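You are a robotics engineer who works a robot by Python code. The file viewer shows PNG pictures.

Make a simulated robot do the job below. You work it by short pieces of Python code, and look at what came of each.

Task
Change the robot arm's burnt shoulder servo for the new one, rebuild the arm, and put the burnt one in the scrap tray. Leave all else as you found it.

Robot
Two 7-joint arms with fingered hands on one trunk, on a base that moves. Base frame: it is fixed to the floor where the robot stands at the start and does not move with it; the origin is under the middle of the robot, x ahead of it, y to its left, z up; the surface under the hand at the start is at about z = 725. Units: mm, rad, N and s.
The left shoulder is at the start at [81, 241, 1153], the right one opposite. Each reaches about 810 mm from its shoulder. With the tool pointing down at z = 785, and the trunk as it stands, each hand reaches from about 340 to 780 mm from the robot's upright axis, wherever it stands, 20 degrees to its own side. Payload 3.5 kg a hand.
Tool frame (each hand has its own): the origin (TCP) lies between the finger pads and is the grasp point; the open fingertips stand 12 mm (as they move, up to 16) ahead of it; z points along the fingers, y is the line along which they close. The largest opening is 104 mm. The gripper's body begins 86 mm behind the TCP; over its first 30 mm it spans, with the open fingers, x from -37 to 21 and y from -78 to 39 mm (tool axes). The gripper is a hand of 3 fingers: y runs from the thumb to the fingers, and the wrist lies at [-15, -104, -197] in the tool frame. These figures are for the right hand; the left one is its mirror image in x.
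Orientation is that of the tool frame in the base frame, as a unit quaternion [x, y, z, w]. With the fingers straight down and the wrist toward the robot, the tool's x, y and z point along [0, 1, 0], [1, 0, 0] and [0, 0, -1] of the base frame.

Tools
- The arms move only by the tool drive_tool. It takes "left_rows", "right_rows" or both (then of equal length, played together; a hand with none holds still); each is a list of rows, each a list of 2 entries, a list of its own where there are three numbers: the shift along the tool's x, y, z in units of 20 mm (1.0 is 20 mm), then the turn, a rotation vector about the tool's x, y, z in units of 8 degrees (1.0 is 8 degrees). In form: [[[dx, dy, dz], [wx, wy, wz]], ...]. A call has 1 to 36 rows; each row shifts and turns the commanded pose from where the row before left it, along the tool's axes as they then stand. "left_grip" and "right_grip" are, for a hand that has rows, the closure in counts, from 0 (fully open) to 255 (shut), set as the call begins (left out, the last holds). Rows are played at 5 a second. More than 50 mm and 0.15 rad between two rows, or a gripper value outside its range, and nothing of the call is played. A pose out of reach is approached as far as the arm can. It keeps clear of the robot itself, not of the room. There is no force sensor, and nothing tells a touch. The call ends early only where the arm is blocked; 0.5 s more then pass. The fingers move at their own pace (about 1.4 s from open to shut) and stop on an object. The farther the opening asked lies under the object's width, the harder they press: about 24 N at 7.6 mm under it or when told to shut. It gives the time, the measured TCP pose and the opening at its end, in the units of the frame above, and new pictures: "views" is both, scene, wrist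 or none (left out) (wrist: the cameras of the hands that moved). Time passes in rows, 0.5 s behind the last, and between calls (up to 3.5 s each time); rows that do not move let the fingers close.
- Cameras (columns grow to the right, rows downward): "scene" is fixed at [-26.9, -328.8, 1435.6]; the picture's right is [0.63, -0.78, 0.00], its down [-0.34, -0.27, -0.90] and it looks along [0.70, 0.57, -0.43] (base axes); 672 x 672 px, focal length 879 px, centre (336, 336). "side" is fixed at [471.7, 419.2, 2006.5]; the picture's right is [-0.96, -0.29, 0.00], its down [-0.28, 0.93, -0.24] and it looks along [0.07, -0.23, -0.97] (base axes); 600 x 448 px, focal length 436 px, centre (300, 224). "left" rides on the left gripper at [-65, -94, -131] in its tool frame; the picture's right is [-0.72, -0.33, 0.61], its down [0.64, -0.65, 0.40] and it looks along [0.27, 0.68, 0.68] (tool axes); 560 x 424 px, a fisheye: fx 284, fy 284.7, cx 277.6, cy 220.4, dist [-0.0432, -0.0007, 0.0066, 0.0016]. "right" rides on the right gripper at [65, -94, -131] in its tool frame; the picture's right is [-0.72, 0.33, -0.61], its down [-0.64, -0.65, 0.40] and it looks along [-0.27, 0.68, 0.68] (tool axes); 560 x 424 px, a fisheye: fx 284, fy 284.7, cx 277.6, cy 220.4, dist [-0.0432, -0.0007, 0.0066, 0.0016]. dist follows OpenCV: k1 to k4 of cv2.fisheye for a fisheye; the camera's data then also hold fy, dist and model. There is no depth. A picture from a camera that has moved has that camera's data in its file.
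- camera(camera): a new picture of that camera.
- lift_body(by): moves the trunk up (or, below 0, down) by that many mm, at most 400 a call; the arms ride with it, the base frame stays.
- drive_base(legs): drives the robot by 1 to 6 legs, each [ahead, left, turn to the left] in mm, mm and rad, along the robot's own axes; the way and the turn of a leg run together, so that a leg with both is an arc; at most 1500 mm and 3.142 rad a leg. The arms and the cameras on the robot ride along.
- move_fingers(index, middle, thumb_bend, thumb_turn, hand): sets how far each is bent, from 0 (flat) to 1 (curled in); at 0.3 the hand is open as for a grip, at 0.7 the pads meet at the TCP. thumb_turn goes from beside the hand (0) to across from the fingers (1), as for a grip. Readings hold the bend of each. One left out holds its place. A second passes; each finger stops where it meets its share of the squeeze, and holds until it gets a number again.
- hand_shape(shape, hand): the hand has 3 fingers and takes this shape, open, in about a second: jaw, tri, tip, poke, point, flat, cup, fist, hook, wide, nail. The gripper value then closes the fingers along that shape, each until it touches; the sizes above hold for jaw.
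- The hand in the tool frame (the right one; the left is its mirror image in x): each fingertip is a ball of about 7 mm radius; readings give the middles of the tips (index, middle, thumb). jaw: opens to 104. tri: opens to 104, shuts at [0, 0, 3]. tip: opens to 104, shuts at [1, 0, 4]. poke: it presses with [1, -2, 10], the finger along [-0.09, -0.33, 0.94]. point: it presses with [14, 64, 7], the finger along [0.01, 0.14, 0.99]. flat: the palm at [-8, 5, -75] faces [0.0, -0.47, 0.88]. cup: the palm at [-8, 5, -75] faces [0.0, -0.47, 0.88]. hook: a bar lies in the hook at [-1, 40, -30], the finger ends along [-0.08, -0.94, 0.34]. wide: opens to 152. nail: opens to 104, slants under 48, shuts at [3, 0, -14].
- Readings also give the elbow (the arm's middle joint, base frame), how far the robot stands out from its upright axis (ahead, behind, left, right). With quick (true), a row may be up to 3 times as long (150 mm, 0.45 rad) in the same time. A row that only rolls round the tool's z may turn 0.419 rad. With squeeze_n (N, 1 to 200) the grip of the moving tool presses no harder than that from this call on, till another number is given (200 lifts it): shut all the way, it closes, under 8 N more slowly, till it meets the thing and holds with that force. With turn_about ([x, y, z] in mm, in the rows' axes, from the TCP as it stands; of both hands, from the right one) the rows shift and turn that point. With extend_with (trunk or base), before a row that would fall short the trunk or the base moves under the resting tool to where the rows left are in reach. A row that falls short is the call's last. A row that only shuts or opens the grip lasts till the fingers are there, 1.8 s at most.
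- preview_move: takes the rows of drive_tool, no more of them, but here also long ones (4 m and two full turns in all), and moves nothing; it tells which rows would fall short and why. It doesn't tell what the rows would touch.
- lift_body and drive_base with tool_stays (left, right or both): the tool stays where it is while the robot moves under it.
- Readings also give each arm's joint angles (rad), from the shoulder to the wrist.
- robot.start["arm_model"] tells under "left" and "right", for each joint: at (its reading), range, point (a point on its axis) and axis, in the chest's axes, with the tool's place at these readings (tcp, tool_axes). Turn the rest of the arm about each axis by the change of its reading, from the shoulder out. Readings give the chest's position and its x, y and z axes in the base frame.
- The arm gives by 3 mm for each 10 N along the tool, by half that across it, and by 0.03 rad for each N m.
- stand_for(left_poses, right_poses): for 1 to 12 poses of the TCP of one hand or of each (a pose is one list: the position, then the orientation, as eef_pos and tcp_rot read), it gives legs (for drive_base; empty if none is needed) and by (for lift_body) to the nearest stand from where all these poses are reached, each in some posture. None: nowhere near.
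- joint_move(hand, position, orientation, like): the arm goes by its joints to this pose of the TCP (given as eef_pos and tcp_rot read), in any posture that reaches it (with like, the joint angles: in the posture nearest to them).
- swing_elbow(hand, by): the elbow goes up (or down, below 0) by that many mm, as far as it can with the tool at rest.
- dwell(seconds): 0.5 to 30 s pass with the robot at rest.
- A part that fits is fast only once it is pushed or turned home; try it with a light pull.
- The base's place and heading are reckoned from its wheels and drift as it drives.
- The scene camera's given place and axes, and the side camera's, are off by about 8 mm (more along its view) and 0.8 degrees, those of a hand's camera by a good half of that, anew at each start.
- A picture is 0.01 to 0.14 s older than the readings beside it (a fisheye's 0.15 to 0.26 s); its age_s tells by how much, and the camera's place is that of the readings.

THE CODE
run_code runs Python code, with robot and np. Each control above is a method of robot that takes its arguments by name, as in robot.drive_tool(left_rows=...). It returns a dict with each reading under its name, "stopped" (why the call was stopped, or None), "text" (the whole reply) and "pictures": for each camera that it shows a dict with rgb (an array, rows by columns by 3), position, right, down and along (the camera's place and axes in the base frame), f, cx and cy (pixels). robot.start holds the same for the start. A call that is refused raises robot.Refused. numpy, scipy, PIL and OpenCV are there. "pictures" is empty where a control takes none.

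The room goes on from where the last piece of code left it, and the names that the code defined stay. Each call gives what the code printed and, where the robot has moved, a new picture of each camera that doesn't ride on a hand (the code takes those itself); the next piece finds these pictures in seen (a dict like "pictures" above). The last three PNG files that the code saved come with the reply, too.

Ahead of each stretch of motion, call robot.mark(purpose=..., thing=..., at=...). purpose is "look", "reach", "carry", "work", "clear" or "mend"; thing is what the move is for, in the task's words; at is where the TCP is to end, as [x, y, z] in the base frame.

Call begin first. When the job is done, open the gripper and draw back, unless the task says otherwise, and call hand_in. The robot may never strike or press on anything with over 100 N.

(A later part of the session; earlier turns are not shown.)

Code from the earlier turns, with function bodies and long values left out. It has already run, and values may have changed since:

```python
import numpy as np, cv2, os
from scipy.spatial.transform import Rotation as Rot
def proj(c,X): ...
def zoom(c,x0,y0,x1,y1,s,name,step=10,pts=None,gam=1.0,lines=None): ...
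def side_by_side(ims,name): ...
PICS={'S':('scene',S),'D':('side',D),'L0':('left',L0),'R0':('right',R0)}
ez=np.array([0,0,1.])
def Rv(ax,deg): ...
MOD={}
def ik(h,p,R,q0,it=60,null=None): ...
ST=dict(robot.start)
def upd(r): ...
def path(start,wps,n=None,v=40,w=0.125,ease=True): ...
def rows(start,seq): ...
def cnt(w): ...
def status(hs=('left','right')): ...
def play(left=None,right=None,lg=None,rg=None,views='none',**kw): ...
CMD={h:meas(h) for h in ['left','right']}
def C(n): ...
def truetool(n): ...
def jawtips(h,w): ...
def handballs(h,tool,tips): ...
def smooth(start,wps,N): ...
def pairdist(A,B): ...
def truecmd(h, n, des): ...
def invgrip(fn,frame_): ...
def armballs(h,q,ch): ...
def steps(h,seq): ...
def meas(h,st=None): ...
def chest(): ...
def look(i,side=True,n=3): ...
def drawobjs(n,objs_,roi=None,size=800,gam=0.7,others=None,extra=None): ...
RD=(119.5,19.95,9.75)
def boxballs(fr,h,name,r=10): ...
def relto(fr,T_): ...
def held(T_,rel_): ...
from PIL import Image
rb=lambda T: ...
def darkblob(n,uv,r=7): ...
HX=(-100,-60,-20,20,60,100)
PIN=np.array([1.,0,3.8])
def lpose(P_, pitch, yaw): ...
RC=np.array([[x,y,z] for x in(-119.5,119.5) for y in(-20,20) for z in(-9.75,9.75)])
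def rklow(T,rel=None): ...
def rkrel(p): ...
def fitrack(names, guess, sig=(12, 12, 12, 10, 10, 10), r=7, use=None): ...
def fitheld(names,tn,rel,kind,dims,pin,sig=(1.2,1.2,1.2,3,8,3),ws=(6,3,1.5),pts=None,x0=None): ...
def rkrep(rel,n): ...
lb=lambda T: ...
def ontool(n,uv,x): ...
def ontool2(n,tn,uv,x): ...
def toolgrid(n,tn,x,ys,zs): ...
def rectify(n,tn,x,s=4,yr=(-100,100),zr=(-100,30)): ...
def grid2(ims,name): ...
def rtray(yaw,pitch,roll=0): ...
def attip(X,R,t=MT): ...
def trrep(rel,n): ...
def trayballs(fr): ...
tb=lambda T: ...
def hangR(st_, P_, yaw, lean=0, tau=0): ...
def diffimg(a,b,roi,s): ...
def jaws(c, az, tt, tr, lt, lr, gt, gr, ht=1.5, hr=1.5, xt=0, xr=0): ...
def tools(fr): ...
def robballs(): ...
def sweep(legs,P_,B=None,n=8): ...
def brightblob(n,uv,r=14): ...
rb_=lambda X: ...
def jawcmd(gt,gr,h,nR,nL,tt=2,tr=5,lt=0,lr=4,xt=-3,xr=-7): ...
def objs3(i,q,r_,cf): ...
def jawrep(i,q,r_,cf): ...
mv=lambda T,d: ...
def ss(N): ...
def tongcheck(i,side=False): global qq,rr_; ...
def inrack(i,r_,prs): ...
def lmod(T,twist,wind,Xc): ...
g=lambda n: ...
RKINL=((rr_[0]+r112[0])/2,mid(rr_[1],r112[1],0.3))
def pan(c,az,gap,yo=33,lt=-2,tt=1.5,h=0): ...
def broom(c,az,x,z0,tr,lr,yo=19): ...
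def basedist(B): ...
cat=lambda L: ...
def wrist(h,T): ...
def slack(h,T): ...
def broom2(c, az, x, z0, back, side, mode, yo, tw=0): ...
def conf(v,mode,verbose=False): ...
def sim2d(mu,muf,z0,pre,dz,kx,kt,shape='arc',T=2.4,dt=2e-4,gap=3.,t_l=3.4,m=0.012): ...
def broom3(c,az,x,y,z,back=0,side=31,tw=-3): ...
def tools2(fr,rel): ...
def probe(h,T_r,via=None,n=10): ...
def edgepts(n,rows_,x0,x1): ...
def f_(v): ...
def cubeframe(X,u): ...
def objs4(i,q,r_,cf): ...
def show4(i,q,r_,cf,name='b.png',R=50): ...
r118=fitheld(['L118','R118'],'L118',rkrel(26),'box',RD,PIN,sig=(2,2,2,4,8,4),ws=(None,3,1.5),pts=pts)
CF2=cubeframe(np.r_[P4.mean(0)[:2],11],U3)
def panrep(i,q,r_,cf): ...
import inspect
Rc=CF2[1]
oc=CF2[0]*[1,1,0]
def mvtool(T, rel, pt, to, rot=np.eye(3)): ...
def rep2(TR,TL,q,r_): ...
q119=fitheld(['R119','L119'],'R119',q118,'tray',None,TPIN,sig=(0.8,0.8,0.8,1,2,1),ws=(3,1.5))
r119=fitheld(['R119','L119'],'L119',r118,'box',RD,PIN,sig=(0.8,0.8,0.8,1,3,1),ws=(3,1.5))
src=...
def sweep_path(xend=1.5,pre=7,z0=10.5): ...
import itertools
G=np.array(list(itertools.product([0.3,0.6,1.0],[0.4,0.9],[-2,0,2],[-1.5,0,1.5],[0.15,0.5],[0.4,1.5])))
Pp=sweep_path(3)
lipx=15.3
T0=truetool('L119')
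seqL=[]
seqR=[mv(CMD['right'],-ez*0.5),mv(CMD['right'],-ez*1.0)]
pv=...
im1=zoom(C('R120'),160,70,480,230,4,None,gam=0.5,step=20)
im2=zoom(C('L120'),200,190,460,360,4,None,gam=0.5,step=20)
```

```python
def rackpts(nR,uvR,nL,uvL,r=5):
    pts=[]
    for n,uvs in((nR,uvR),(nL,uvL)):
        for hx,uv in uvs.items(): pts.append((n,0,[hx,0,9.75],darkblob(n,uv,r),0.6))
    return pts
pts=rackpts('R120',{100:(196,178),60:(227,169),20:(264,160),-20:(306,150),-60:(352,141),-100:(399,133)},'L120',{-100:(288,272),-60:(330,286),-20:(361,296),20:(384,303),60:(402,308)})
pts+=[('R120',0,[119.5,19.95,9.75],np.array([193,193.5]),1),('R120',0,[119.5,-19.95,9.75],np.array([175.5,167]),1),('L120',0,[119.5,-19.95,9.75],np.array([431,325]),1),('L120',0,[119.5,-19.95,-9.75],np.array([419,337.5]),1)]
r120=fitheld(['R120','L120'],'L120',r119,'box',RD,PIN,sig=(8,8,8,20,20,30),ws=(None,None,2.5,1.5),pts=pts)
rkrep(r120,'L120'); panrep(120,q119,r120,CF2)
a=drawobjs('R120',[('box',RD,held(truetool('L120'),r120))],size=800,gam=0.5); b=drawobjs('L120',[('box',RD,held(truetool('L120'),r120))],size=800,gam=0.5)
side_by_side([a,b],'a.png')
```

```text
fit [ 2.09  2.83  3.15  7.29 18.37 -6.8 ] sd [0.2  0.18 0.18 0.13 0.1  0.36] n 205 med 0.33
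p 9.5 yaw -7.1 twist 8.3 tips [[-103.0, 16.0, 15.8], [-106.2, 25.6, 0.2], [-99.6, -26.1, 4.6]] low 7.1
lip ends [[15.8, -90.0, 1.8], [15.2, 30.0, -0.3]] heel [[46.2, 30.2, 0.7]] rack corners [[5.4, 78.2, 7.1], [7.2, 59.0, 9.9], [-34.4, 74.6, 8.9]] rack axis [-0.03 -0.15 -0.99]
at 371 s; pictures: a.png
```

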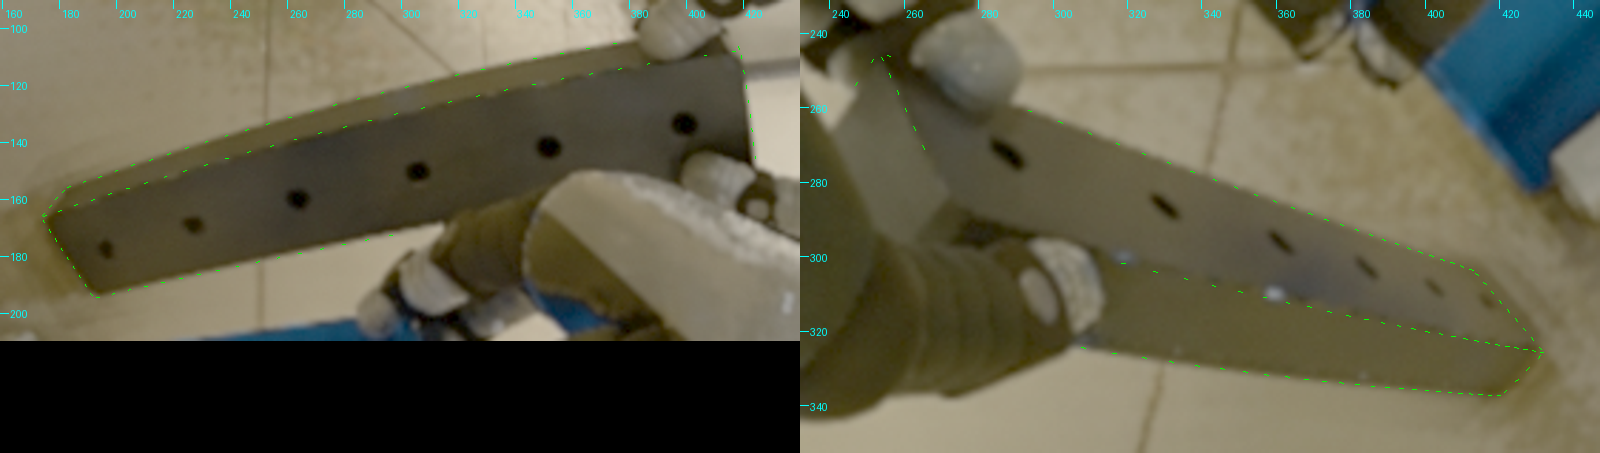

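```python
print(RKINL, r118, r120)
T0=truetool('L120'); f0=held(T0,r120); print('rack R in cube axes',(Rc.T@f0[1]).round(3),'tool R',(Rc.T@T0[1]).round(3),'tcp',((T0[0]-oc)@Rc).round(1))
def rackstand(x,y,tw,z=0.):
    Rf=Rc@Rv(ez,tw)@np.c_[[0,0,-1.],[1.,0,0],[0,-1.,0]]; return oc+Rc@[x,y,z+119.5],Rf
def newrel(p,xg=-101.,zc=0.):
    # rack in left hand: pads centred on the edge faces
    c,s=np.cos(np.radians(p)),np.sin(np.radians(p)); Rr=np.c_[[-s,0,c],[0,1.,0],[-c,0,-s]]
    return np.array([1.6,-1.6,2.8])-Rr@[xg,0,zc],Rr
for p in (28,33,38):
    rl=newrel(p); print(p,np.linalg.det(rl[1]).round(2),((np.array(PICS['L119'][1]['tips'])-rl[0])@rl[1]).round(1).tolist())
```

```text
(array([-55.61,  -5.22,  85.18]), array([[-0.59, -0.01, -0.8 ],
       [-0.03,  1.  ,  0.01],
       [ 0.8 ,  0.03, -0.59]])) (array([-42.05,  -6.75,  93.64]), array([[-0.47, -0.01, -0.88],
       [-0.04,  1.  ,  0.02],
       [ 0.88,  0.04, -0.47]])) (array([ -9.07, -12.81, 105.04]), array([[-0.16,  0.12, -0.98],
       [-0.12,  0.98,  0.14],
       [ 0.98,  0.14, -0.15]]))
rack R in cube axes [[-0.03  0.99  0.09]
 [-0.15  0.09 -0.98]
 [-0.99 -0.04  0.14]] tool R [[ 0.04  0.99  0.1 ]
 [ 1.   -0.04  0.01]
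 [ 0.02  0.1  -0.99]] tcp [ -7.   91.6 233.4]
28 1.0 [[-97.1, 23.4, 7.0], [-105.1, 24.2, -7.8], [-100.4, -24.0, 2.0]]
33 1.0 [[-96.5, 23.4, 6.6], [-105.8, 24.2, -7.4], [-100.2, -24.0, 1.9]]
38 1.0 [[-95.9, 23.4, 6.2], [-106.4, 24.2, -6.9], [-100.1, -24.0, 1.8]]
at 371 s; pictures: none, as the robot has not moved
```

```python
def cat_(L): return (np.vstack([b[0] for b in L]),np.concatenate([b[1] for b in L]),sum([list(b[2]) for b in L],[]))
def Lballs(T,rel,tips,q0=None):
    c_=chest(); q,e=ik('left',c_[1].T@(T[0]-c_[0]),c_[1].T@T[1],np.array(ST['left_joint angles']) if q0 is None else q0,it=25)
    return cat_([handballs('left',T,tips),armballs('left',q,c_)]+([boxballs(held(T,rel),RD,'rack')] if rel is not None else [])),q,e
TRt=truetool('R120'); RB=cat_([handballs('right',TRt,ST['right_fingertips']),armballs('right',np.array(ST['right_joint angles']),chest()),trayballs(held(TRt,q119))])
for x,y,tw in [(-14,70,0),(-14,90,0),(-14,110,0),(-5,110,0),(-14,130,0),(-14,110,10),(-14,110,-10)]:
    F=rackstand(x,y,tw); A=invgrip(lambda T:held(T,r120),F); B_=invgrip(lambda T:held(T,newrel(30)),F)
    la,qa,ea=Lballs(A,r120,ST['left_fingertips']); lb_,qb,eb=Lballs(B_,newrel(30),jawtips('left',56))
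    sq=path(CMD['left'],[truecmd('left','L120',A),truecmd('left','L120',B_)],n=8)
    pv=robot.preview_move(left_rows=rows(CMD['left'],sq))['text'].split('\n')[0]
    print((x,y,tw),pairdist(la,RB),qa.round(2),'|',pairdist(lb_,RB),qb.round(2),pv[:150])
print('now',pairdist(Lballs(T0,r120,ST['left_fingertips'])[0],RB), [np.round(MOD['left']['rng'],2).tolist()])
```

```text
(-14, 70, 0) (16, 'rack', 'index') [ 0.27 -0.13 -0.77  0.93 -1.45 -0.61  1.46] | (16, 'rack', 'index') [ 0.56 -0.4  -0.75  0.22 -1.48 -1.04  1.57] left hand would fall short: row 7 (row 7: the arm would meet the robot's body; short by 2.0 mm and 0.07 rad; no clear posture reaches the last pose fr
(-14, 90, 0) (33, 'index', 'middle') [ 0.26 -0.08 -0.76  1.   -1.4  -0.58  1.42] | (30, 'cam', 'wrist') [ 0.55 -0.4  -0.79  0.26 -1.44 -1.02  1.56] every row is in reach
(-14, 110, 0) (49, 'index', 'middle') [ 0.24 -0.03 -0.75  1.06 -1.35 -0.56  1.39] | (43, 'cam', 'wrist') [ 0.44 -0.32 -0.74  0.55 -1.43 -0.99  1.4 ] every row is in reach
(-5, 110, 0) (49, 'index', 'middle') [ 0.27 -0.04 -0.74  1.04 -1.33 -0.56  1.37] | (37, 'cam', 'wrist') [ 0.47 -0.34 -0.74  0.5  -1.43 -0.98  1.41] every row is in reach
(-14, 130, 0) (67, 'index', 'middle') [ 0.23  0.02 -0.74  1.11 -1.31 -0.54  1.36] | (58, 'cam', 'wrist') [ 0.39 -0.25 -0.73  0.69 -1.39 -0.97  1.32] every row is in reach
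(-14, 110, 10) (52, 'index', 'middle') [ 0.24 -0.12 -0.69  0.99 -1.44 -0.67  1.51] | (16, 'cam', 'wrist') [ 0.66 -0.4  -0.71  0.07 -1.41 -1.07  1.71] every row is in reach
(-14, 110, -10) (48, 'index', 'middle') [ 0.26  0.05 -0.8   1.11 -1.25 -0.45  1.25] | (45, 'index', 'middle') [ 0.37 -0.22 -0.8   0.73 -1.42 -0.89  1.25] every row is in reach
now (35, 'rack', 'index') [[[-1.15, 2.97], [-0.4, 2.57], [-2.57, 2.57], [0.03, 2.51], [-2.86, 2.86], [-2.01, 2.01], [-3.0, 3.0]]]
at 371 s; pictures: scene, side
```

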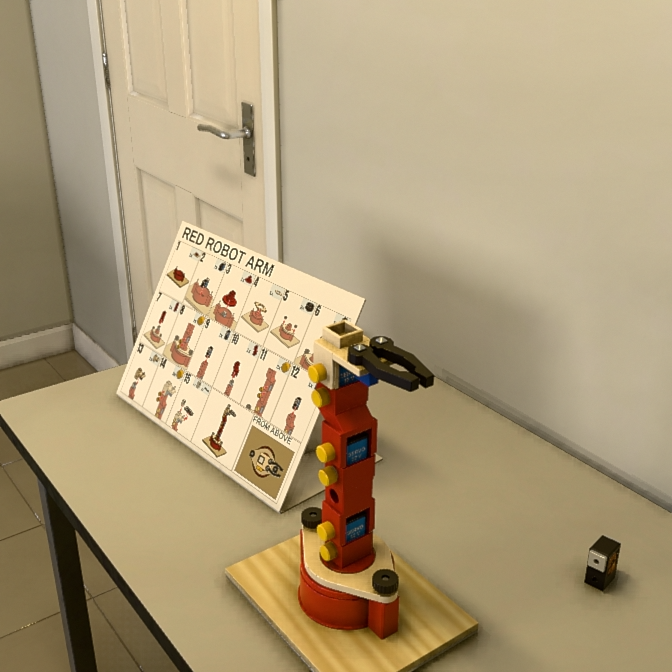

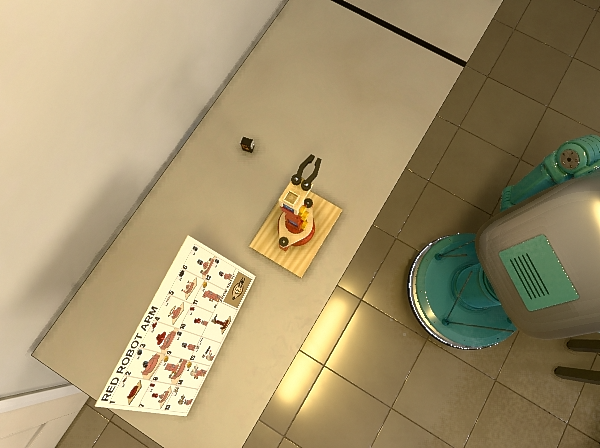

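```python
F=rackstand(-14,110,-6,z=-0.3); A=invgrip(lambda T:held(T,r120),F); cA=truecmd('left','L120',A)
sq=smooth(CMD['left'],[mv(cA,ez*6)],6)+[mv(cA,ez*3.5),mv(cA,ez*1.2),cA]
print(steps('left',sq), [round(rklow(carryto2,r120),1) for carryto2 in sq])
pv=robot.preview_move(left_rows=rows(CMD['left'],sq))['text']; assert pv.startswith('every'),pv
robot.mark(purpose='mend',thing='rack: stand it on its end to grip it anew',at=list(map(float,cA[0])))
r=play(left=sq)
look(121,side=False)
def rkfit(i,rel,sig=(3,3,3,5,8,8),holesR=(100,60,20,-20,-60,-100),holesL=(-100,-60,-20,20),r=5):
    nL,nR='L%d'%i,'R%d'%i; f=held(truetool(nL),rel)
    U=lambda n,hs:{hx:proj(C(n),f[0]+f[1]@[hx,0,9.75])[0] for hx in hs}
    pts=rackpts(nR,U(nR,holesR),nL,U(nL,holesL),r)
    return fitheld([nR,nL],nL,rel,'box',RD,PIN,sig=sig,ws=(None,2.5,1.5),pts=pts)
a=drawobjs('R121',[('box',RD,held(truetool('L121'),r120))],size=800,gam=0.5); b=drawobjs('L121',[('box',RD,held(truetool('L121'),r120))],size=800,gam=0.5)
side_by_side([a,b],'a.png')
```

```text
(np.float64(3.3), np.float64(0.059)) [np.float64(6.9), np.float64(6.4), np.float64(6.0), np.float64(5.9), np.float64(6.0), np.float64(6.0), np.float64(3.5), np.float64(1.2), np.float64(0.0)]
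t 373.6 stopped None
left loc [-835.03 -598.85  226.  ] err(loc) [-0.92  1.13  0.61] rot err deg [0.23 0.07 0.19] w 29.4 tips [[-5.4, 16.2, 4.4], [10.4, 24.4, 4.4], [0.2, -24.3, 3.0]] q [0.243, 0.026, -0.775, 1.107, -1.285, -0.501, 1.293] el [-540. -490.  598.]
at 374 s; pictures: scene, side, a.png
```

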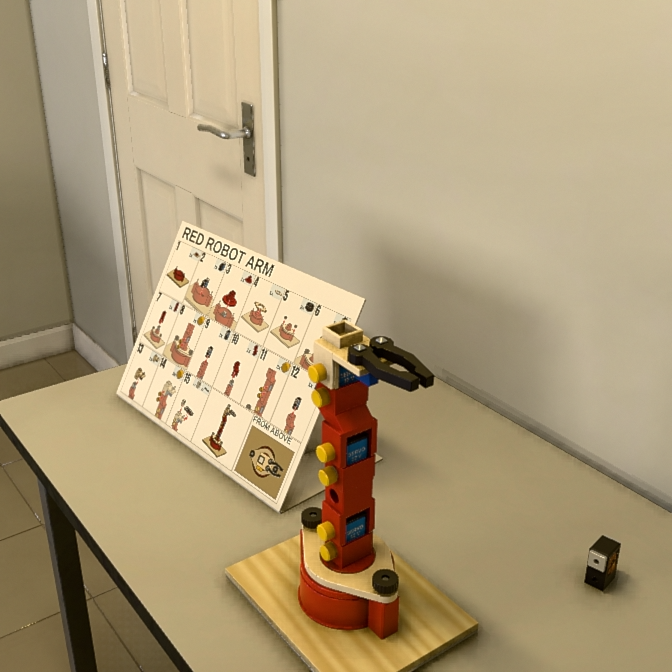

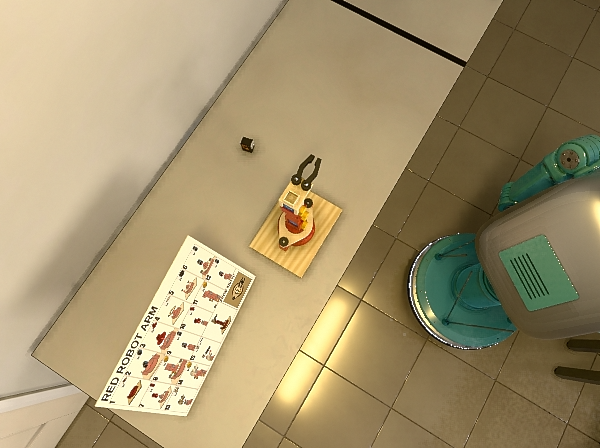

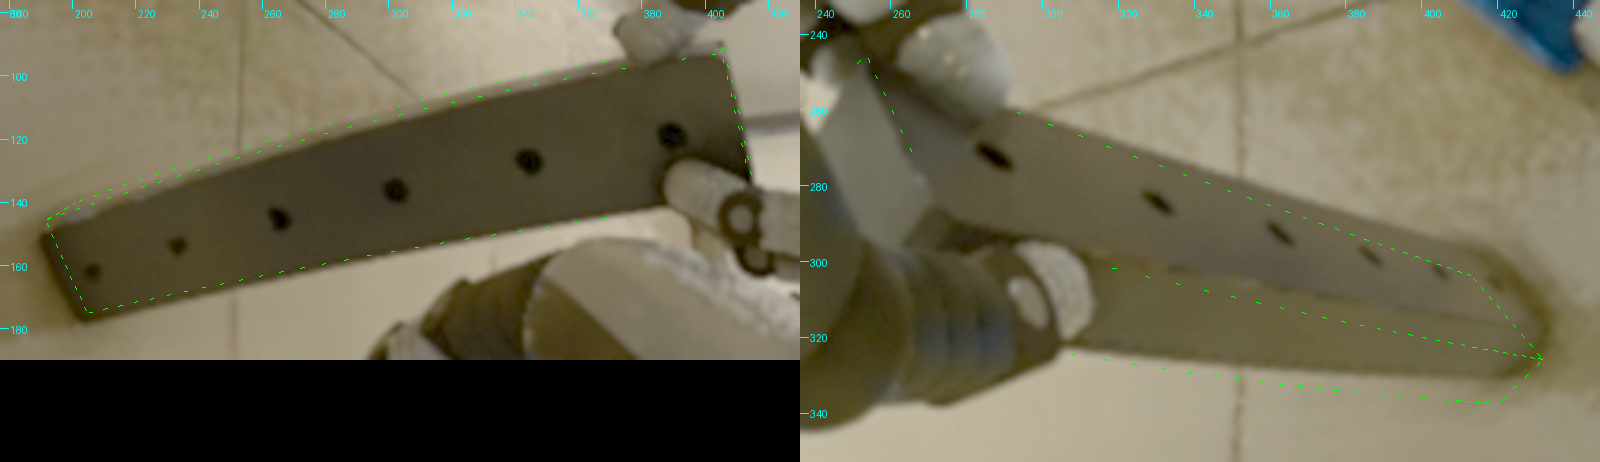

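```python
pts=rackpts('R121',{100:(207,162),60:(233,154),20:(265,145),-20:(302,136),-60:(344,127),-100:(390,119)},'L121',{-100:(287,272),-60:(331,284),-20:(363,292),20:(387,298),60:(405,302)},r=4)
r121=fitheld(['R121','L121'],'L121',r120,'box',RD,PIN,sig=(4,4,4,10,10,10),ws=(None,None,2.5,1.5),pts=pts)
def rkstate(i,rel):
    f=held(truetool('L%d'%i),rel); rkrep(rel,'L%d'%i)
    print('foot',((f[0]+f[1]@[119.5,0,0]-oc)@Rc).round(1),'up tilt deg (x,y)',np.degrees(-(f[1][:,0]@Rc)[:2]).round(2),'corner z',np.sort((f[0]+RC@f[1].T)[:,2])[:4].round(1),'tw %.1f'%np.degrees(np.arctan2(*(f[1][:,1]@Rc)[1::-1])))
    return f
f121=rkstate(121,r121)
a=drawobjs('R121',[('box',RD,f121)],size=800,gam=0.5); b=drawobjs('L121',[('box',RD,f121)],size=800,gam=0.5)
side_by_side([a,b],'a.png')
```

```text
fit [-0.06 -0.26 -1.19 -0.91 -1.97 -0.9 ] sd [0.17 0.14 0.15 0.09 0.1  0.37] n 214 med 0.29
p 11.5 yaw -6.0 twist 9.0 tips [[-101.0, 14.8, 15.1], [-105.0, 25.0, 1.0], [-99.3, -24.4, 3.5]] low 0.6
foot [-12.9 101.1   1.2] up tilt deg (x,y) [-0.49  2.25] corner z [0.6 1.1 1.3 1.8] tw -5.3
at 374 s; pictures: a.png
```

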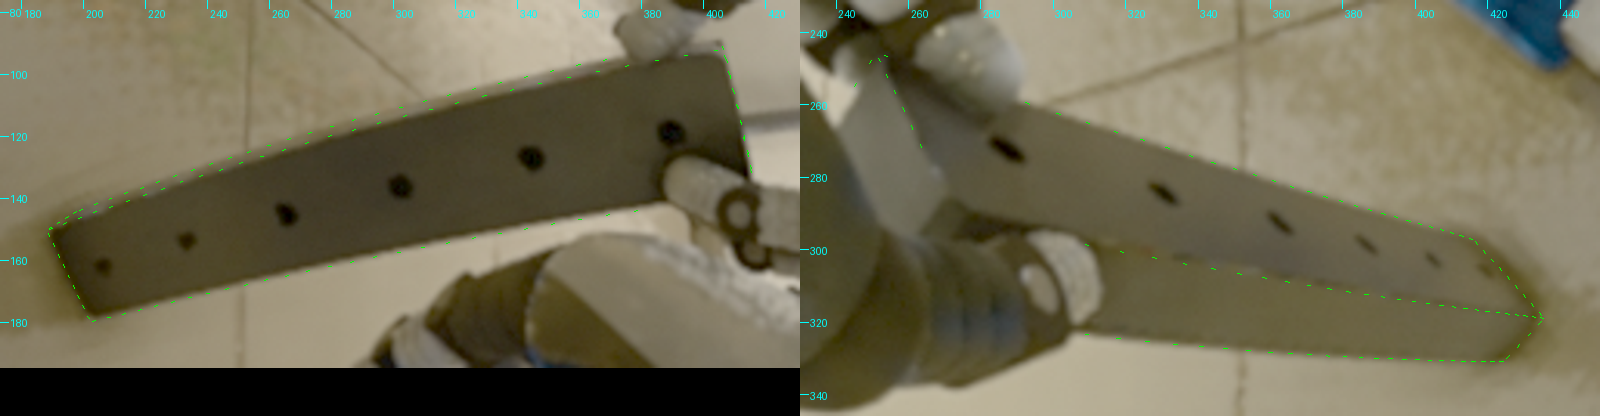

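```python
T0=truetool('L121'); ft_=(f121[0]+f121[1]@[119.5,0,0]-oc)@Rc
F=rackstand(ft_[0],ft_[1],-5.3,z=0.0); A=invgrip(lambda T:held(T,r121),F); cA=truecmd('left','L121',A)
print((cA[0]-CMD['left'][0])@Rc)
sq=smooth(CMD['left'],[cA],4)
r=play(left=sq)
look(122,side=False)
r122=rkfit(122,r121,r=4); f122=rkstate(122,r122)
a=drawobjs('R122',[('box',RD,f122)],size=800,gam=0.5); b=drawobjs('L122',[('box',RD,f122)],size=800,gam=0.5)
side_by_side([a,b],'a.png')
```

```text
[ 1.92 -8.81 -1.25]
t 374.9 stopped None
left loc [-843.58 -595.14  225.2 ] err(loc) [-1.63  0.39  1.06] rot err deg [0.12 0.09 0.11] w 30.0 tips [[-5.9, 16.5, 4.5], [11.1, 25.5, 5.0], [-0.5, -24.4, 3.0]] q [0.258, -0.021, -0.778, 1.059, -1.299, -0.543, 1.267] el [-550. -483.  600.]
fit [ 0.56 -0.04  0.34  0.18 -0.19  0.82] sd [0.18 0.15 0.16 0.1  0.1  0.36] n 202 med 0.28
p 11.6 yaw -6.3 twist 8.3 tips [[-101.2, 15.1, 16.0], [-105.1, 26.1, 0.7], [-99.2, -24.7, 5.2]] low 0.4
foot [-13.2 101.2   0.5] up tilt deg (x,y) [ 0.28 -0.03] corner z [0.4 0.4 0.6 0.6] tw -6.1
at 375 s; pictures: scene, side, a.png
```

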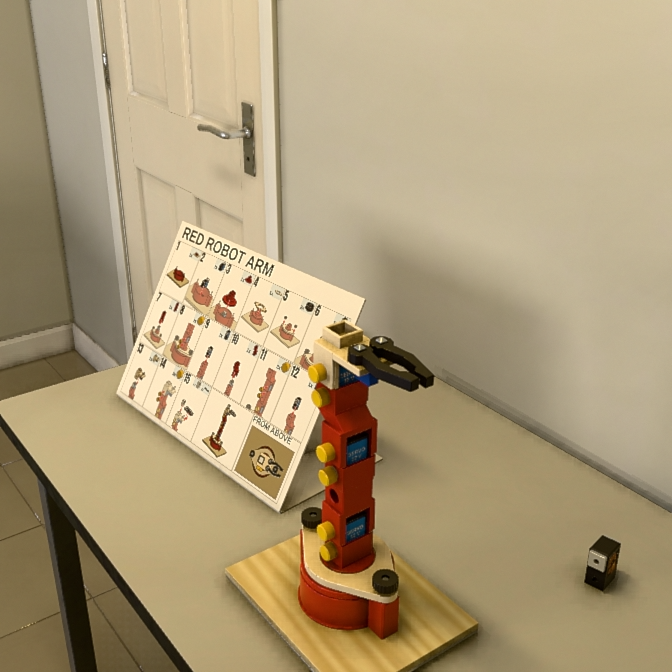

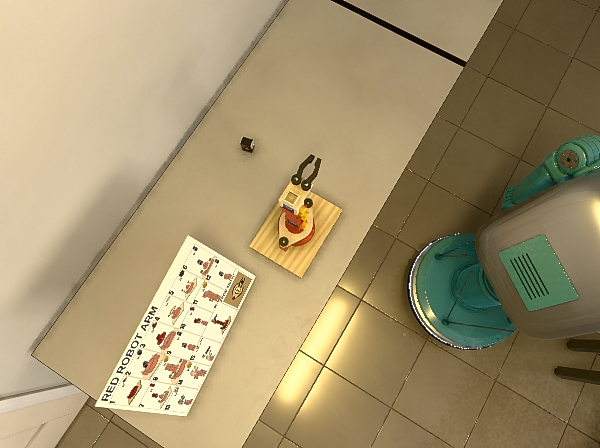

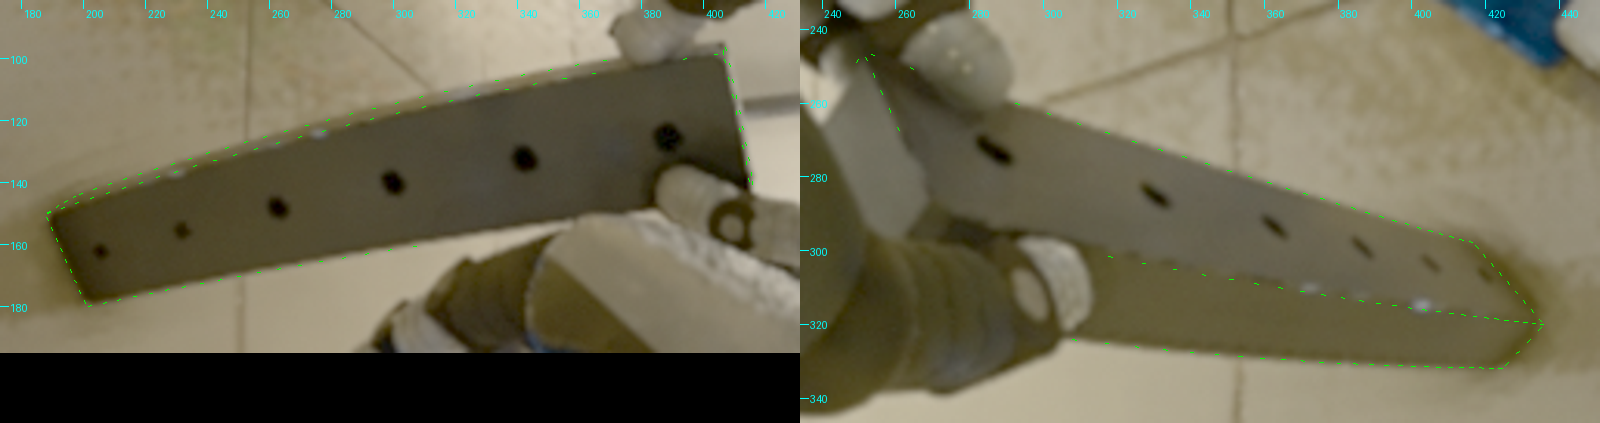

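```python
r=upd(robot.move_fingers(index=0.52,hand='left')); print(r['t'],r['stopped'],ST['left_bend']); status(['left'])
look(123,side=False)
r123=rkfit(123,r122,r=4); f123=rkstate(123,r123)
a=drawobjs('R123',[('box',RD,f123)],size=800,gam=0.5); b=drawobjs('L123',[('box',RD,f123)],size=800,gam=0.5)
side_by_side([a,b],'a.png')
```

```text
375.9 None [0.5, 0.56, 0.57, 1.0]
left loc [-843.56 -595.24  225.1 ] err(loc) [-1.6   0.3   0.96] rot err deg [0.12 0.09 0.11] w 44.1 tips [[-7.4, 33.7, 2.4], [11.4, 25.5, 4.0], [1.0, -25.1, 2.9]] q [0.258, -0.021, -0.778, 1.059, -1.3, -0.543, 1.267] el [-550. -483.  600.]
fit [-0.07 -0.3  -0.14 -0.25 -0.09  0.79] sd [0.2  0.15 0.15 0.1  0.11 0.39] n 207 med 0.27
p 11.6 yaw -6.2 twist 7.5 tips [[-104.7, 32.1, 19.8], [-106.0, 26.2, 0.1], [-99.5, -24.9, 3.9]] low 0.4
foot [-13.  101.1   0.5] up tilt deg (x,y) [ 0.19 -0.01] corner z [0.4 0.4 0.5 0.5] tw -6.9
at 376 s; pictures: scene, side, a.png
```

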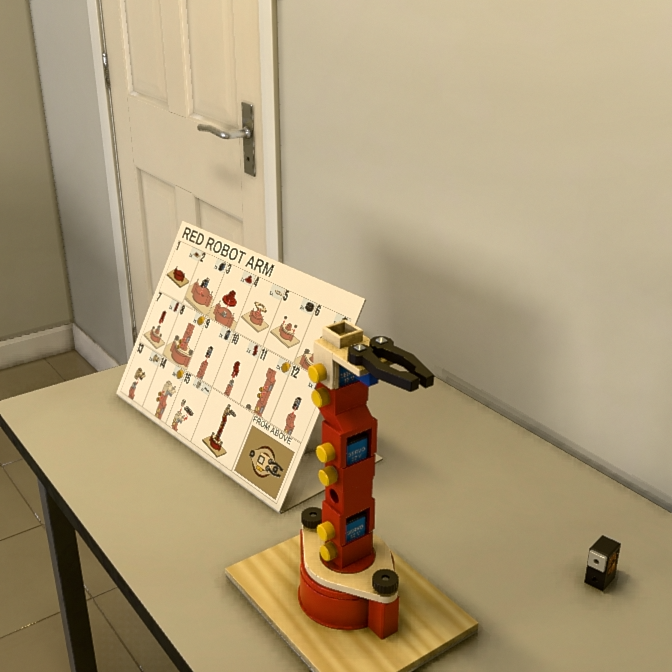

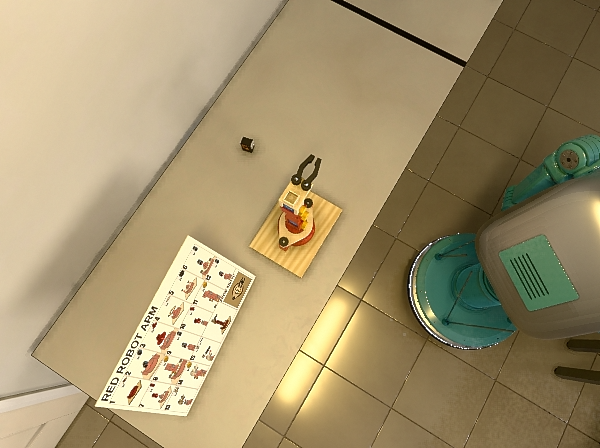

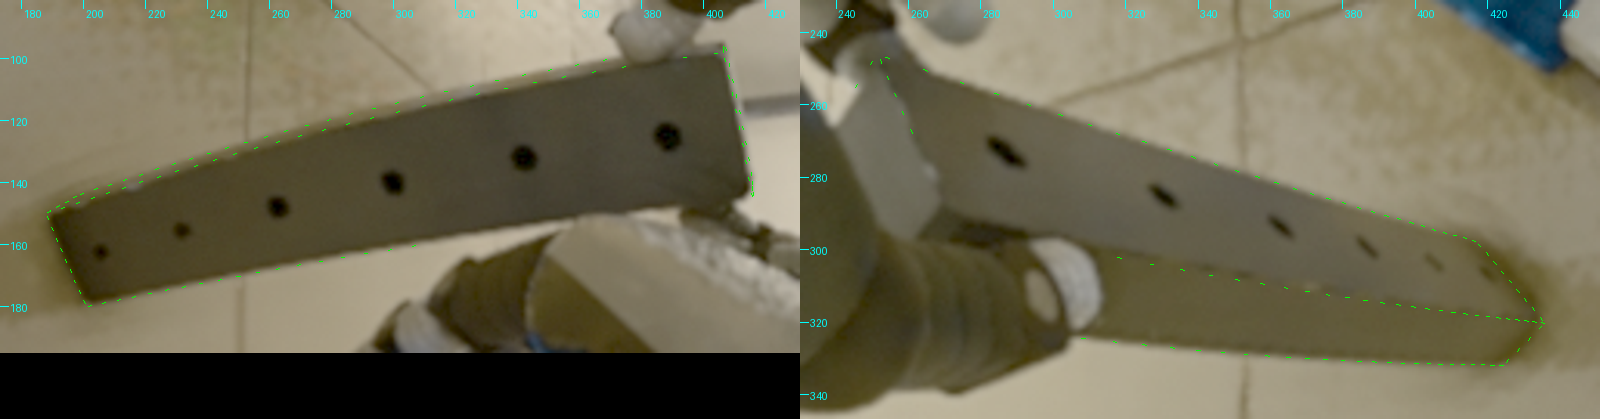

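```python
F=rackstand(-13.0,101.1,-6.9,z=0.5); RL33=newrel(33,xg=-99.)
B_=invgrip(lambda T:held(T,RL33),F); cB=truecmd('left','L123',B_)
sq=[CMD['left']]*2+smooth(CMD['left'],[cB],7)
T0=truetool('L123')
for T in sq[1:]:
    Tt=(T[0]+(T0[0]-CMD['left'][0]),T[1]@CMD['left'][1].T@T0[1]); tp=np.array(jawtips('left',62)); X=(Tt[0]+tp@Tt[1].T-F[0])@F[1]
    hb=handballs('left',Tt,tp); print(X.round(0).tolist(),pairdist(hb,boxballs(F,RD,'rack')),pairdist(Lballs(Tt,None,tp)[0],RB))
pv=robot.preview_move(left_rows=rows(CMD['left'],sq))['text']; print(pv[:120],steps('left',sq))
```

```text
[[-104.0, 37.0, 19.0], [-107.0, 39.0, 2.0], [-98.0, -38.0, 3.0]] (10, 'thumb', 'rack') (37, 'index', 'middle')
[[-103.0, 38.0, 18.0], [-107.0, 39.0, 2.0], [-98.0, -38.0, 3.0]] (10, 'thumb', 'rack') (37, 'index', 'middle')
[[-102.0, 38.0, 16.0], [-106.0, 39.0, -0.0], [-98.0, -38.0, 2.0]] (10, 'thumb', 'rack') (38, 'index', 'middle')
[[-100.0, 38.0, 14.0], [-106.0, 39.0, -2.0], [-98.0, -38.0, 2.0]] (10, 'thumb', 'rack') (39, 'index', 'middle')
[[-98.0, 39.0, 11.0], [-105.0, 39.0, -4.0], [-99.0, -38.0, 2.0]] (10, 'thumb', 'rack') (40, 'index', 'middle')
[[-96.0, 39.0, 9.0], [-104.0, 39.0, -6.0], [-99.0, -38.0, 2.0]] (10, 'thumb', 'rack') (40, 'index', 'middle')
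[[-95.0, 39.0, 7.0], [-104.0, 39.0, -8.0], [-99.0, -38.0, 1.0]] (10, 'thumb', 'rack') (40, 'index', 'middle')
[[-95.0, 39.0, 6.0], [-104.0, 39.0, -8.0], [-99.0, -38.0, 1.0]] (10, 'thumb', 'rack') (39, 'index', 'palm')
every row is in reach
left fingertips at the last pose, as now bent (base frame): [[-425.0, -248.0, 213.0], [-410.0, -25 (np.float64(1.4), np.float64(0.087))
at 376 s; pictures: scene, side
```

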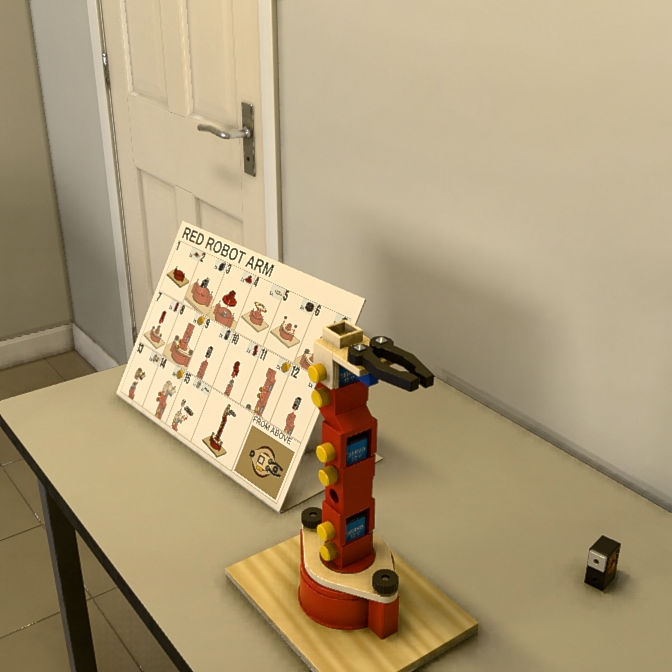

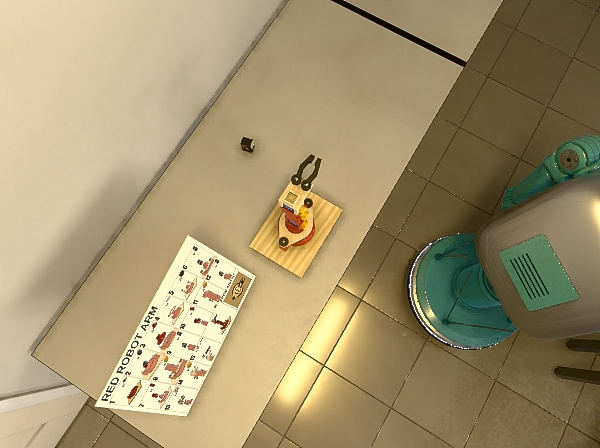

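```python
r=play(left=sq,lg=cnt(62))
look(124,side=False)
rel0=relto(truetool('L124'),F) if True else None
r124=rkfit(124,rel0,r=4,holesL=(-100,-60,-20)); f124=rkstate(124,r124)
a=drawobjs('R124',[('box',RD,f124)],size=800,gam=0.5); b=drawobjs('L124',[('box',RD,f124)],size=800,gam=0.5)
side_by_side([a,b],'a.png')
```

```text
t 380.1 stopped None
left loc [-839.22 -600.6   220.1 ] err(loc) [-0.07  0.01 -0.53] rot err deg [ 0.81  0.71 -0.46] w 63.0 tips [[-6.4, 38.5, 3.8], [10.9, 37.6, 4.7], [0.8, -38.7, 3.2]] q [0.674, -0.229, -1.716, 0.545, -0.578, -1.19, 1.522] el [-665. -532.  616.]
fit [-3.   -0.05 -1.66 -0.4  -0.45  0.72] sd [0.18 0.7  0.42 0.27 0.1  0.43] n 58 med 0.42
p 148.6 yaw -0.2 twist 0.9 tips [[-54.7, 37.5, 80.0], [-64.4, 36.3, 94.3], [-57.6, -39.8, 85.3]] low 103.9
foot [-38.7 -92.9 220.3] up tilt deg (x,y) [ 7.04 50.7 ] corner z [103.9 104.3 121.4 121.8] tw -8.2
at 380 s; pictures: scene, side, a.png
```

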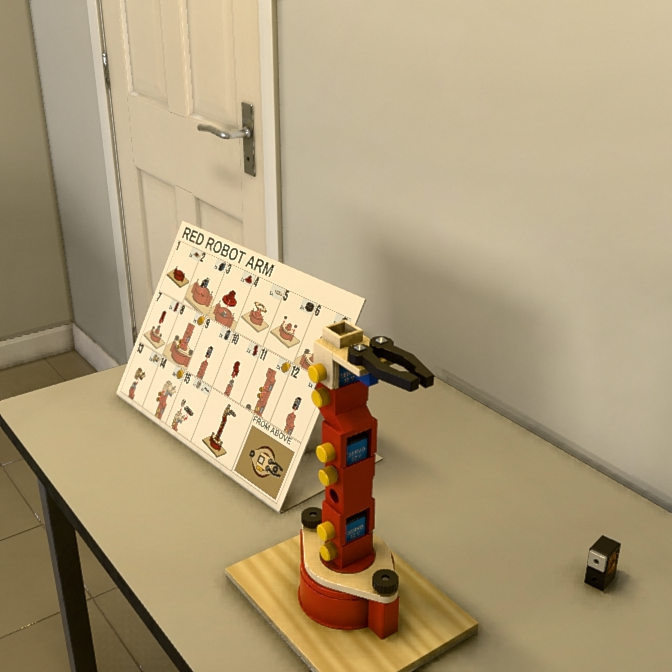

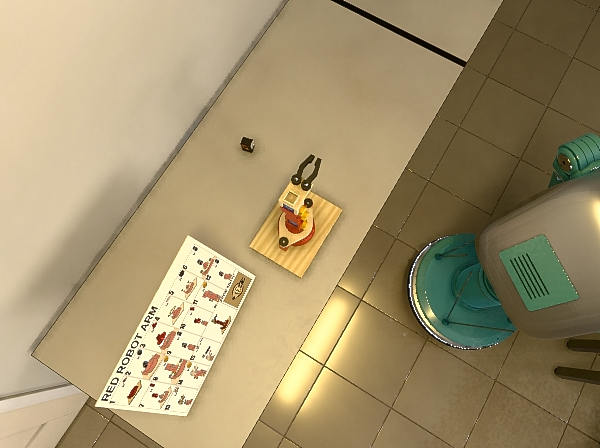

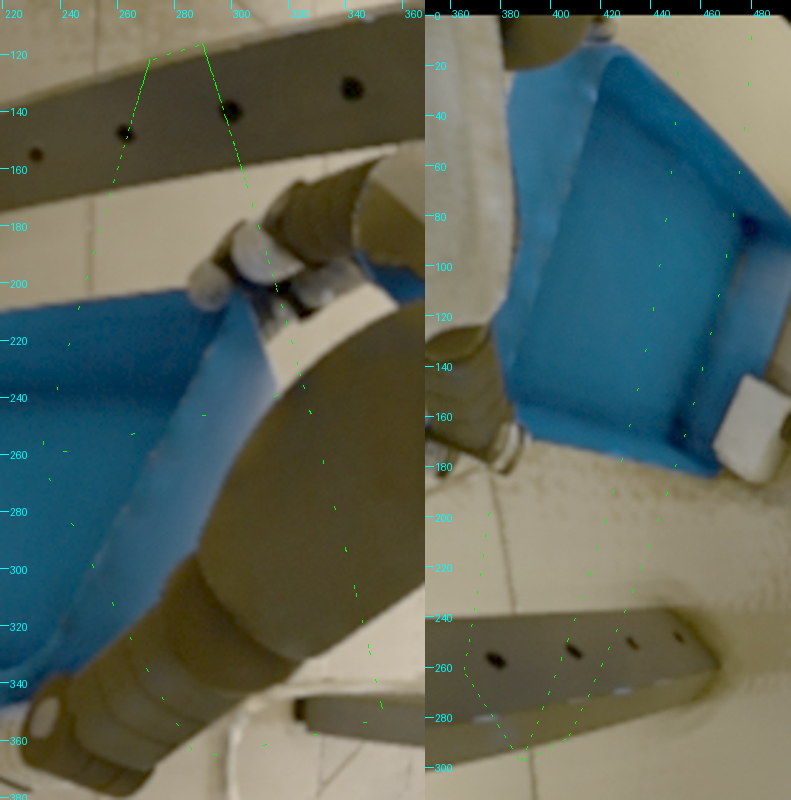

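```python
def inhand(T,F): return T[1].T@(F[0]-T[0]),T[1].T@F[1]
rel0=inhand(truetool('L124'),F)
r124=rkfit(124,rel0,r=4,holesL=(-100,-60,-20,20,60)); f124=rkstate(124,r124)
print('closed tips would be',((np.array(PICS['L119'][1]['tips'])-r124[0])@r124[1]).round(1).tolist())
a=drawobjs('R124',[('box',RD,f124)],size=800,gam=0.5); b=drawobjs('L124',[('box',RD,f124)],size=800,gam=0.5)
side_by_side([a,b],'a.png')
```

```text
fit [ 1.34  0.74  0.66  1.22  0.96 -1.84] sd [0.21 0.17 0.24 0.23 0.13 0.37] n 230 med 0.37
p 30.9 yaw -0.2 twist 2.9 tips [[-93.1, 38.3, 8.0], [-101.2, 38.1, -7.3], [-97.0, -38.5, -1.7]] low 0.5
foot [-11.8 106.    0.7] up tilt deg (x,y) [-0.05 -0.95] corner z [0.5 0.5 0.8 0.8] tw -4.7
closed tips would be [[-93.7, 21.6, 7.6], [-102.6, 23.1, -6.7], [-97.2, -25.5, 0.4]]
at 380 s; pictures: a.png
```

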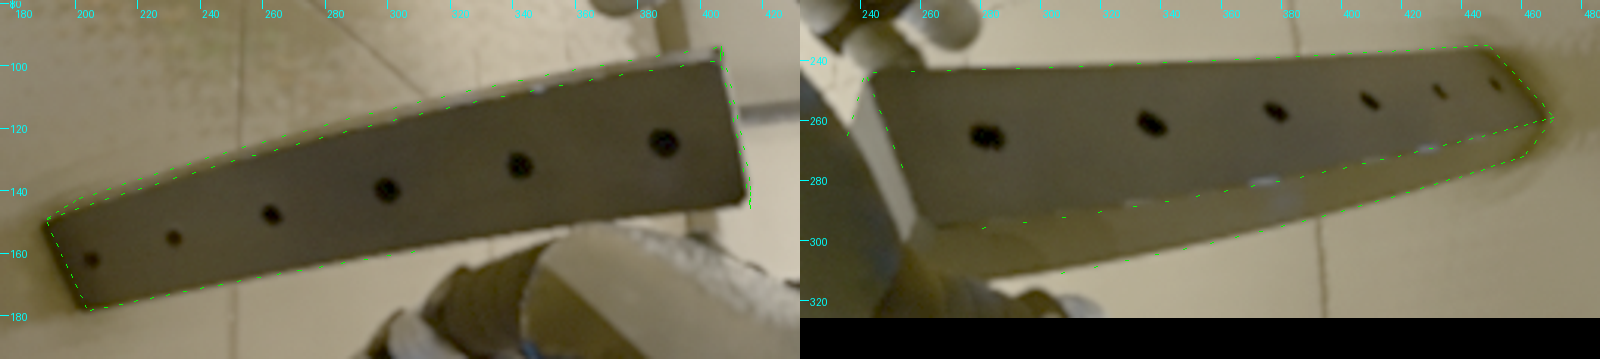

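```python
def rkfitL(n,rel,sig=(3,3,3,5,8,8),holes=(-100,-60,-20,20,60,100),r=5):
    f=held(truetool(n),rel); pts=[(n,0,[hx,0,9.75],darkblob(n,proj(C(n),f[0]+f[1]@[hx,0,9.75])[0],r if hx>-50 else r+3),0.6) for hx in holes]
    return fitheld([n],n,rel,'box',RD,PIN,sig=sig,ws=(None,2.5,1.5),pts=pts)
for n,rl in (('L124',r124),('L123',r123),('L119',r119)):
    x=rkfitL(n,rl,holes=(-100,-60,-20,20,60)); rkrep(x,n)
    if n=='L124': rL124=x; print('closed tips would be',((np.array(PICS['L119'][1]['tips'])-x[0])@x[1]).round(1).tolist())
c=PICS['L124'][1]; print([k for k in c.keys()], c.get('age_s'))
print((truetool('L124')[0]-meas('left')[0])@Rc, np.degrees(Rot.from_matrix(truetool('L124')[1]@meas('left')[1].T).as_rotvec())@Rc)
print(((meas('left')[0]+np.array(PICS['L119'][1]['tips'])@meas('left')[1].T-F[0])@F[1]).round(1))
```

```text
fit [ 0.16  0.66 -0.54  1.17 -0.09 -0.83] sd [0.37 0.51 0.68 0.29 0.21 0.51] n 111 med 0.19
p 31.0 yaw -0.8 twist 4.2 tips [[-92.9, 37.5, 8.7], [-101.1, 37.6, -6.6], [-96.1, -39.1, -2.8]] low 0.8
closed tips would be [[-93.4, 20.8, 7.9], [-102.2, 22.5, -6.3], [-96.3, -26.2, -0.4]]
fit [-1.37 -1.22 -3.13 -0.02  0.49 -0.85] sd [0.61 0.73 1.16 0.22 0.26 0.65] n 91 med 0.22
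p 11.2 yaw -6.1 twist 8.3 tips [[-102.0, 33.7, 18.6], [-103.2, 28.1, -1.2], [-96.9, -23.1, 1.8]] low 3.1
fit [-0.8  -0.14 -1.99  2.3   0.37 -4.21] sd [0.42 0.54 0.78 0.26 0.24 0.5 ] n 98 med 0.14
p 27.0 yaw -2.4 twist 4.4 tips [[-96.8, 24.4, 11.6], [-104.6, 26.0, -3.2], [-98.1, -22.6, 2.9]] low 9.0
['position', 'right', 'down', 'along', 'f', 'cx', 'cy', 'fy', 'dist', 'model', 'age_s', 'rgb', 'toolr', 'tool', 'tips', 'cmd'] 0.206
[ 0.61 -0.13 -0.5 ] [-0.16  0.01 -0.07]
[[ -94.2   22.1    5.1]
 [-103.3   23.    -9. ]
 [ -97.8  -25.3   -0.1]]
at 380 s; pictures: none, as the robot has not moved
```

```python
r=play(left=[CMD['left']],lg=cnt(28),squeeze_n=22)
look(125,side=False)
r125=rkfit(125,r124,r=4,holesL=(-100,-60,-20,20,60)); f125=rkstate(125,r125)
x=rkfitL('L125',r125,holes=(-100,-60,-20,20,60)); rkrep(x,'L125'); rL125=x
a=zoom(C('R125'),340,60,460,190,6,None,gam=0.5,step=20); b=zoom(C('L125'),210,200,340,340,6,None,gam=0.5,step=20)
side_by_side([a,b],'a.png')
```

```text
t 381.7 stopped None
left loc [-839.1  -600.67  219.9 ] err(loc) [ 0.06 -0.06 -0.73] rot err deg [ 0.93  0.85 -0.65] w 32.3 tips [[-5.9, 22.2, 4.2], [10.5, 23.6, 4.3], [-0.9, -27.1, 2.3]] q [0.674, -0.227, -1.716, 0.548, -0.578, -1.19, 1.522] el [-665. -532.  616.]
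fit [-1.22 -2.93 -1.06 -0.85 -0.86 -0.38] sd [0.22 0.18 0.23 0.2  0.11 0.34] n 223 med 0.25
p 31.8 yaw 0.7 twist 2.8 tips [[-92.2, 25.0, 5.0], [-100.8, 27.2, -8.9], [-97.1, -24.0, -0.6]] low 0.4
foot [-12.  101.    0.7] up tilt deg (x,y) [-0.83  0.09] corner z [0.4 0.4 1.  1. ] tw -4.9
fit [ 0.49  0.46 -0.43  0.52 -0.01 -0.57] sd [0.35 0.51 0.7  0.28 0.2  0.46] n 105 med 0.16
p 31.8 yaw 0.6 twist 3.5 tips [[-91.7, 24.4, 5.5], [-100.2, 26.8, -8.4], [-96.4, -24.5, -0.8]] low 1.1
at 382 s; pictures: scene, side, a.png
```

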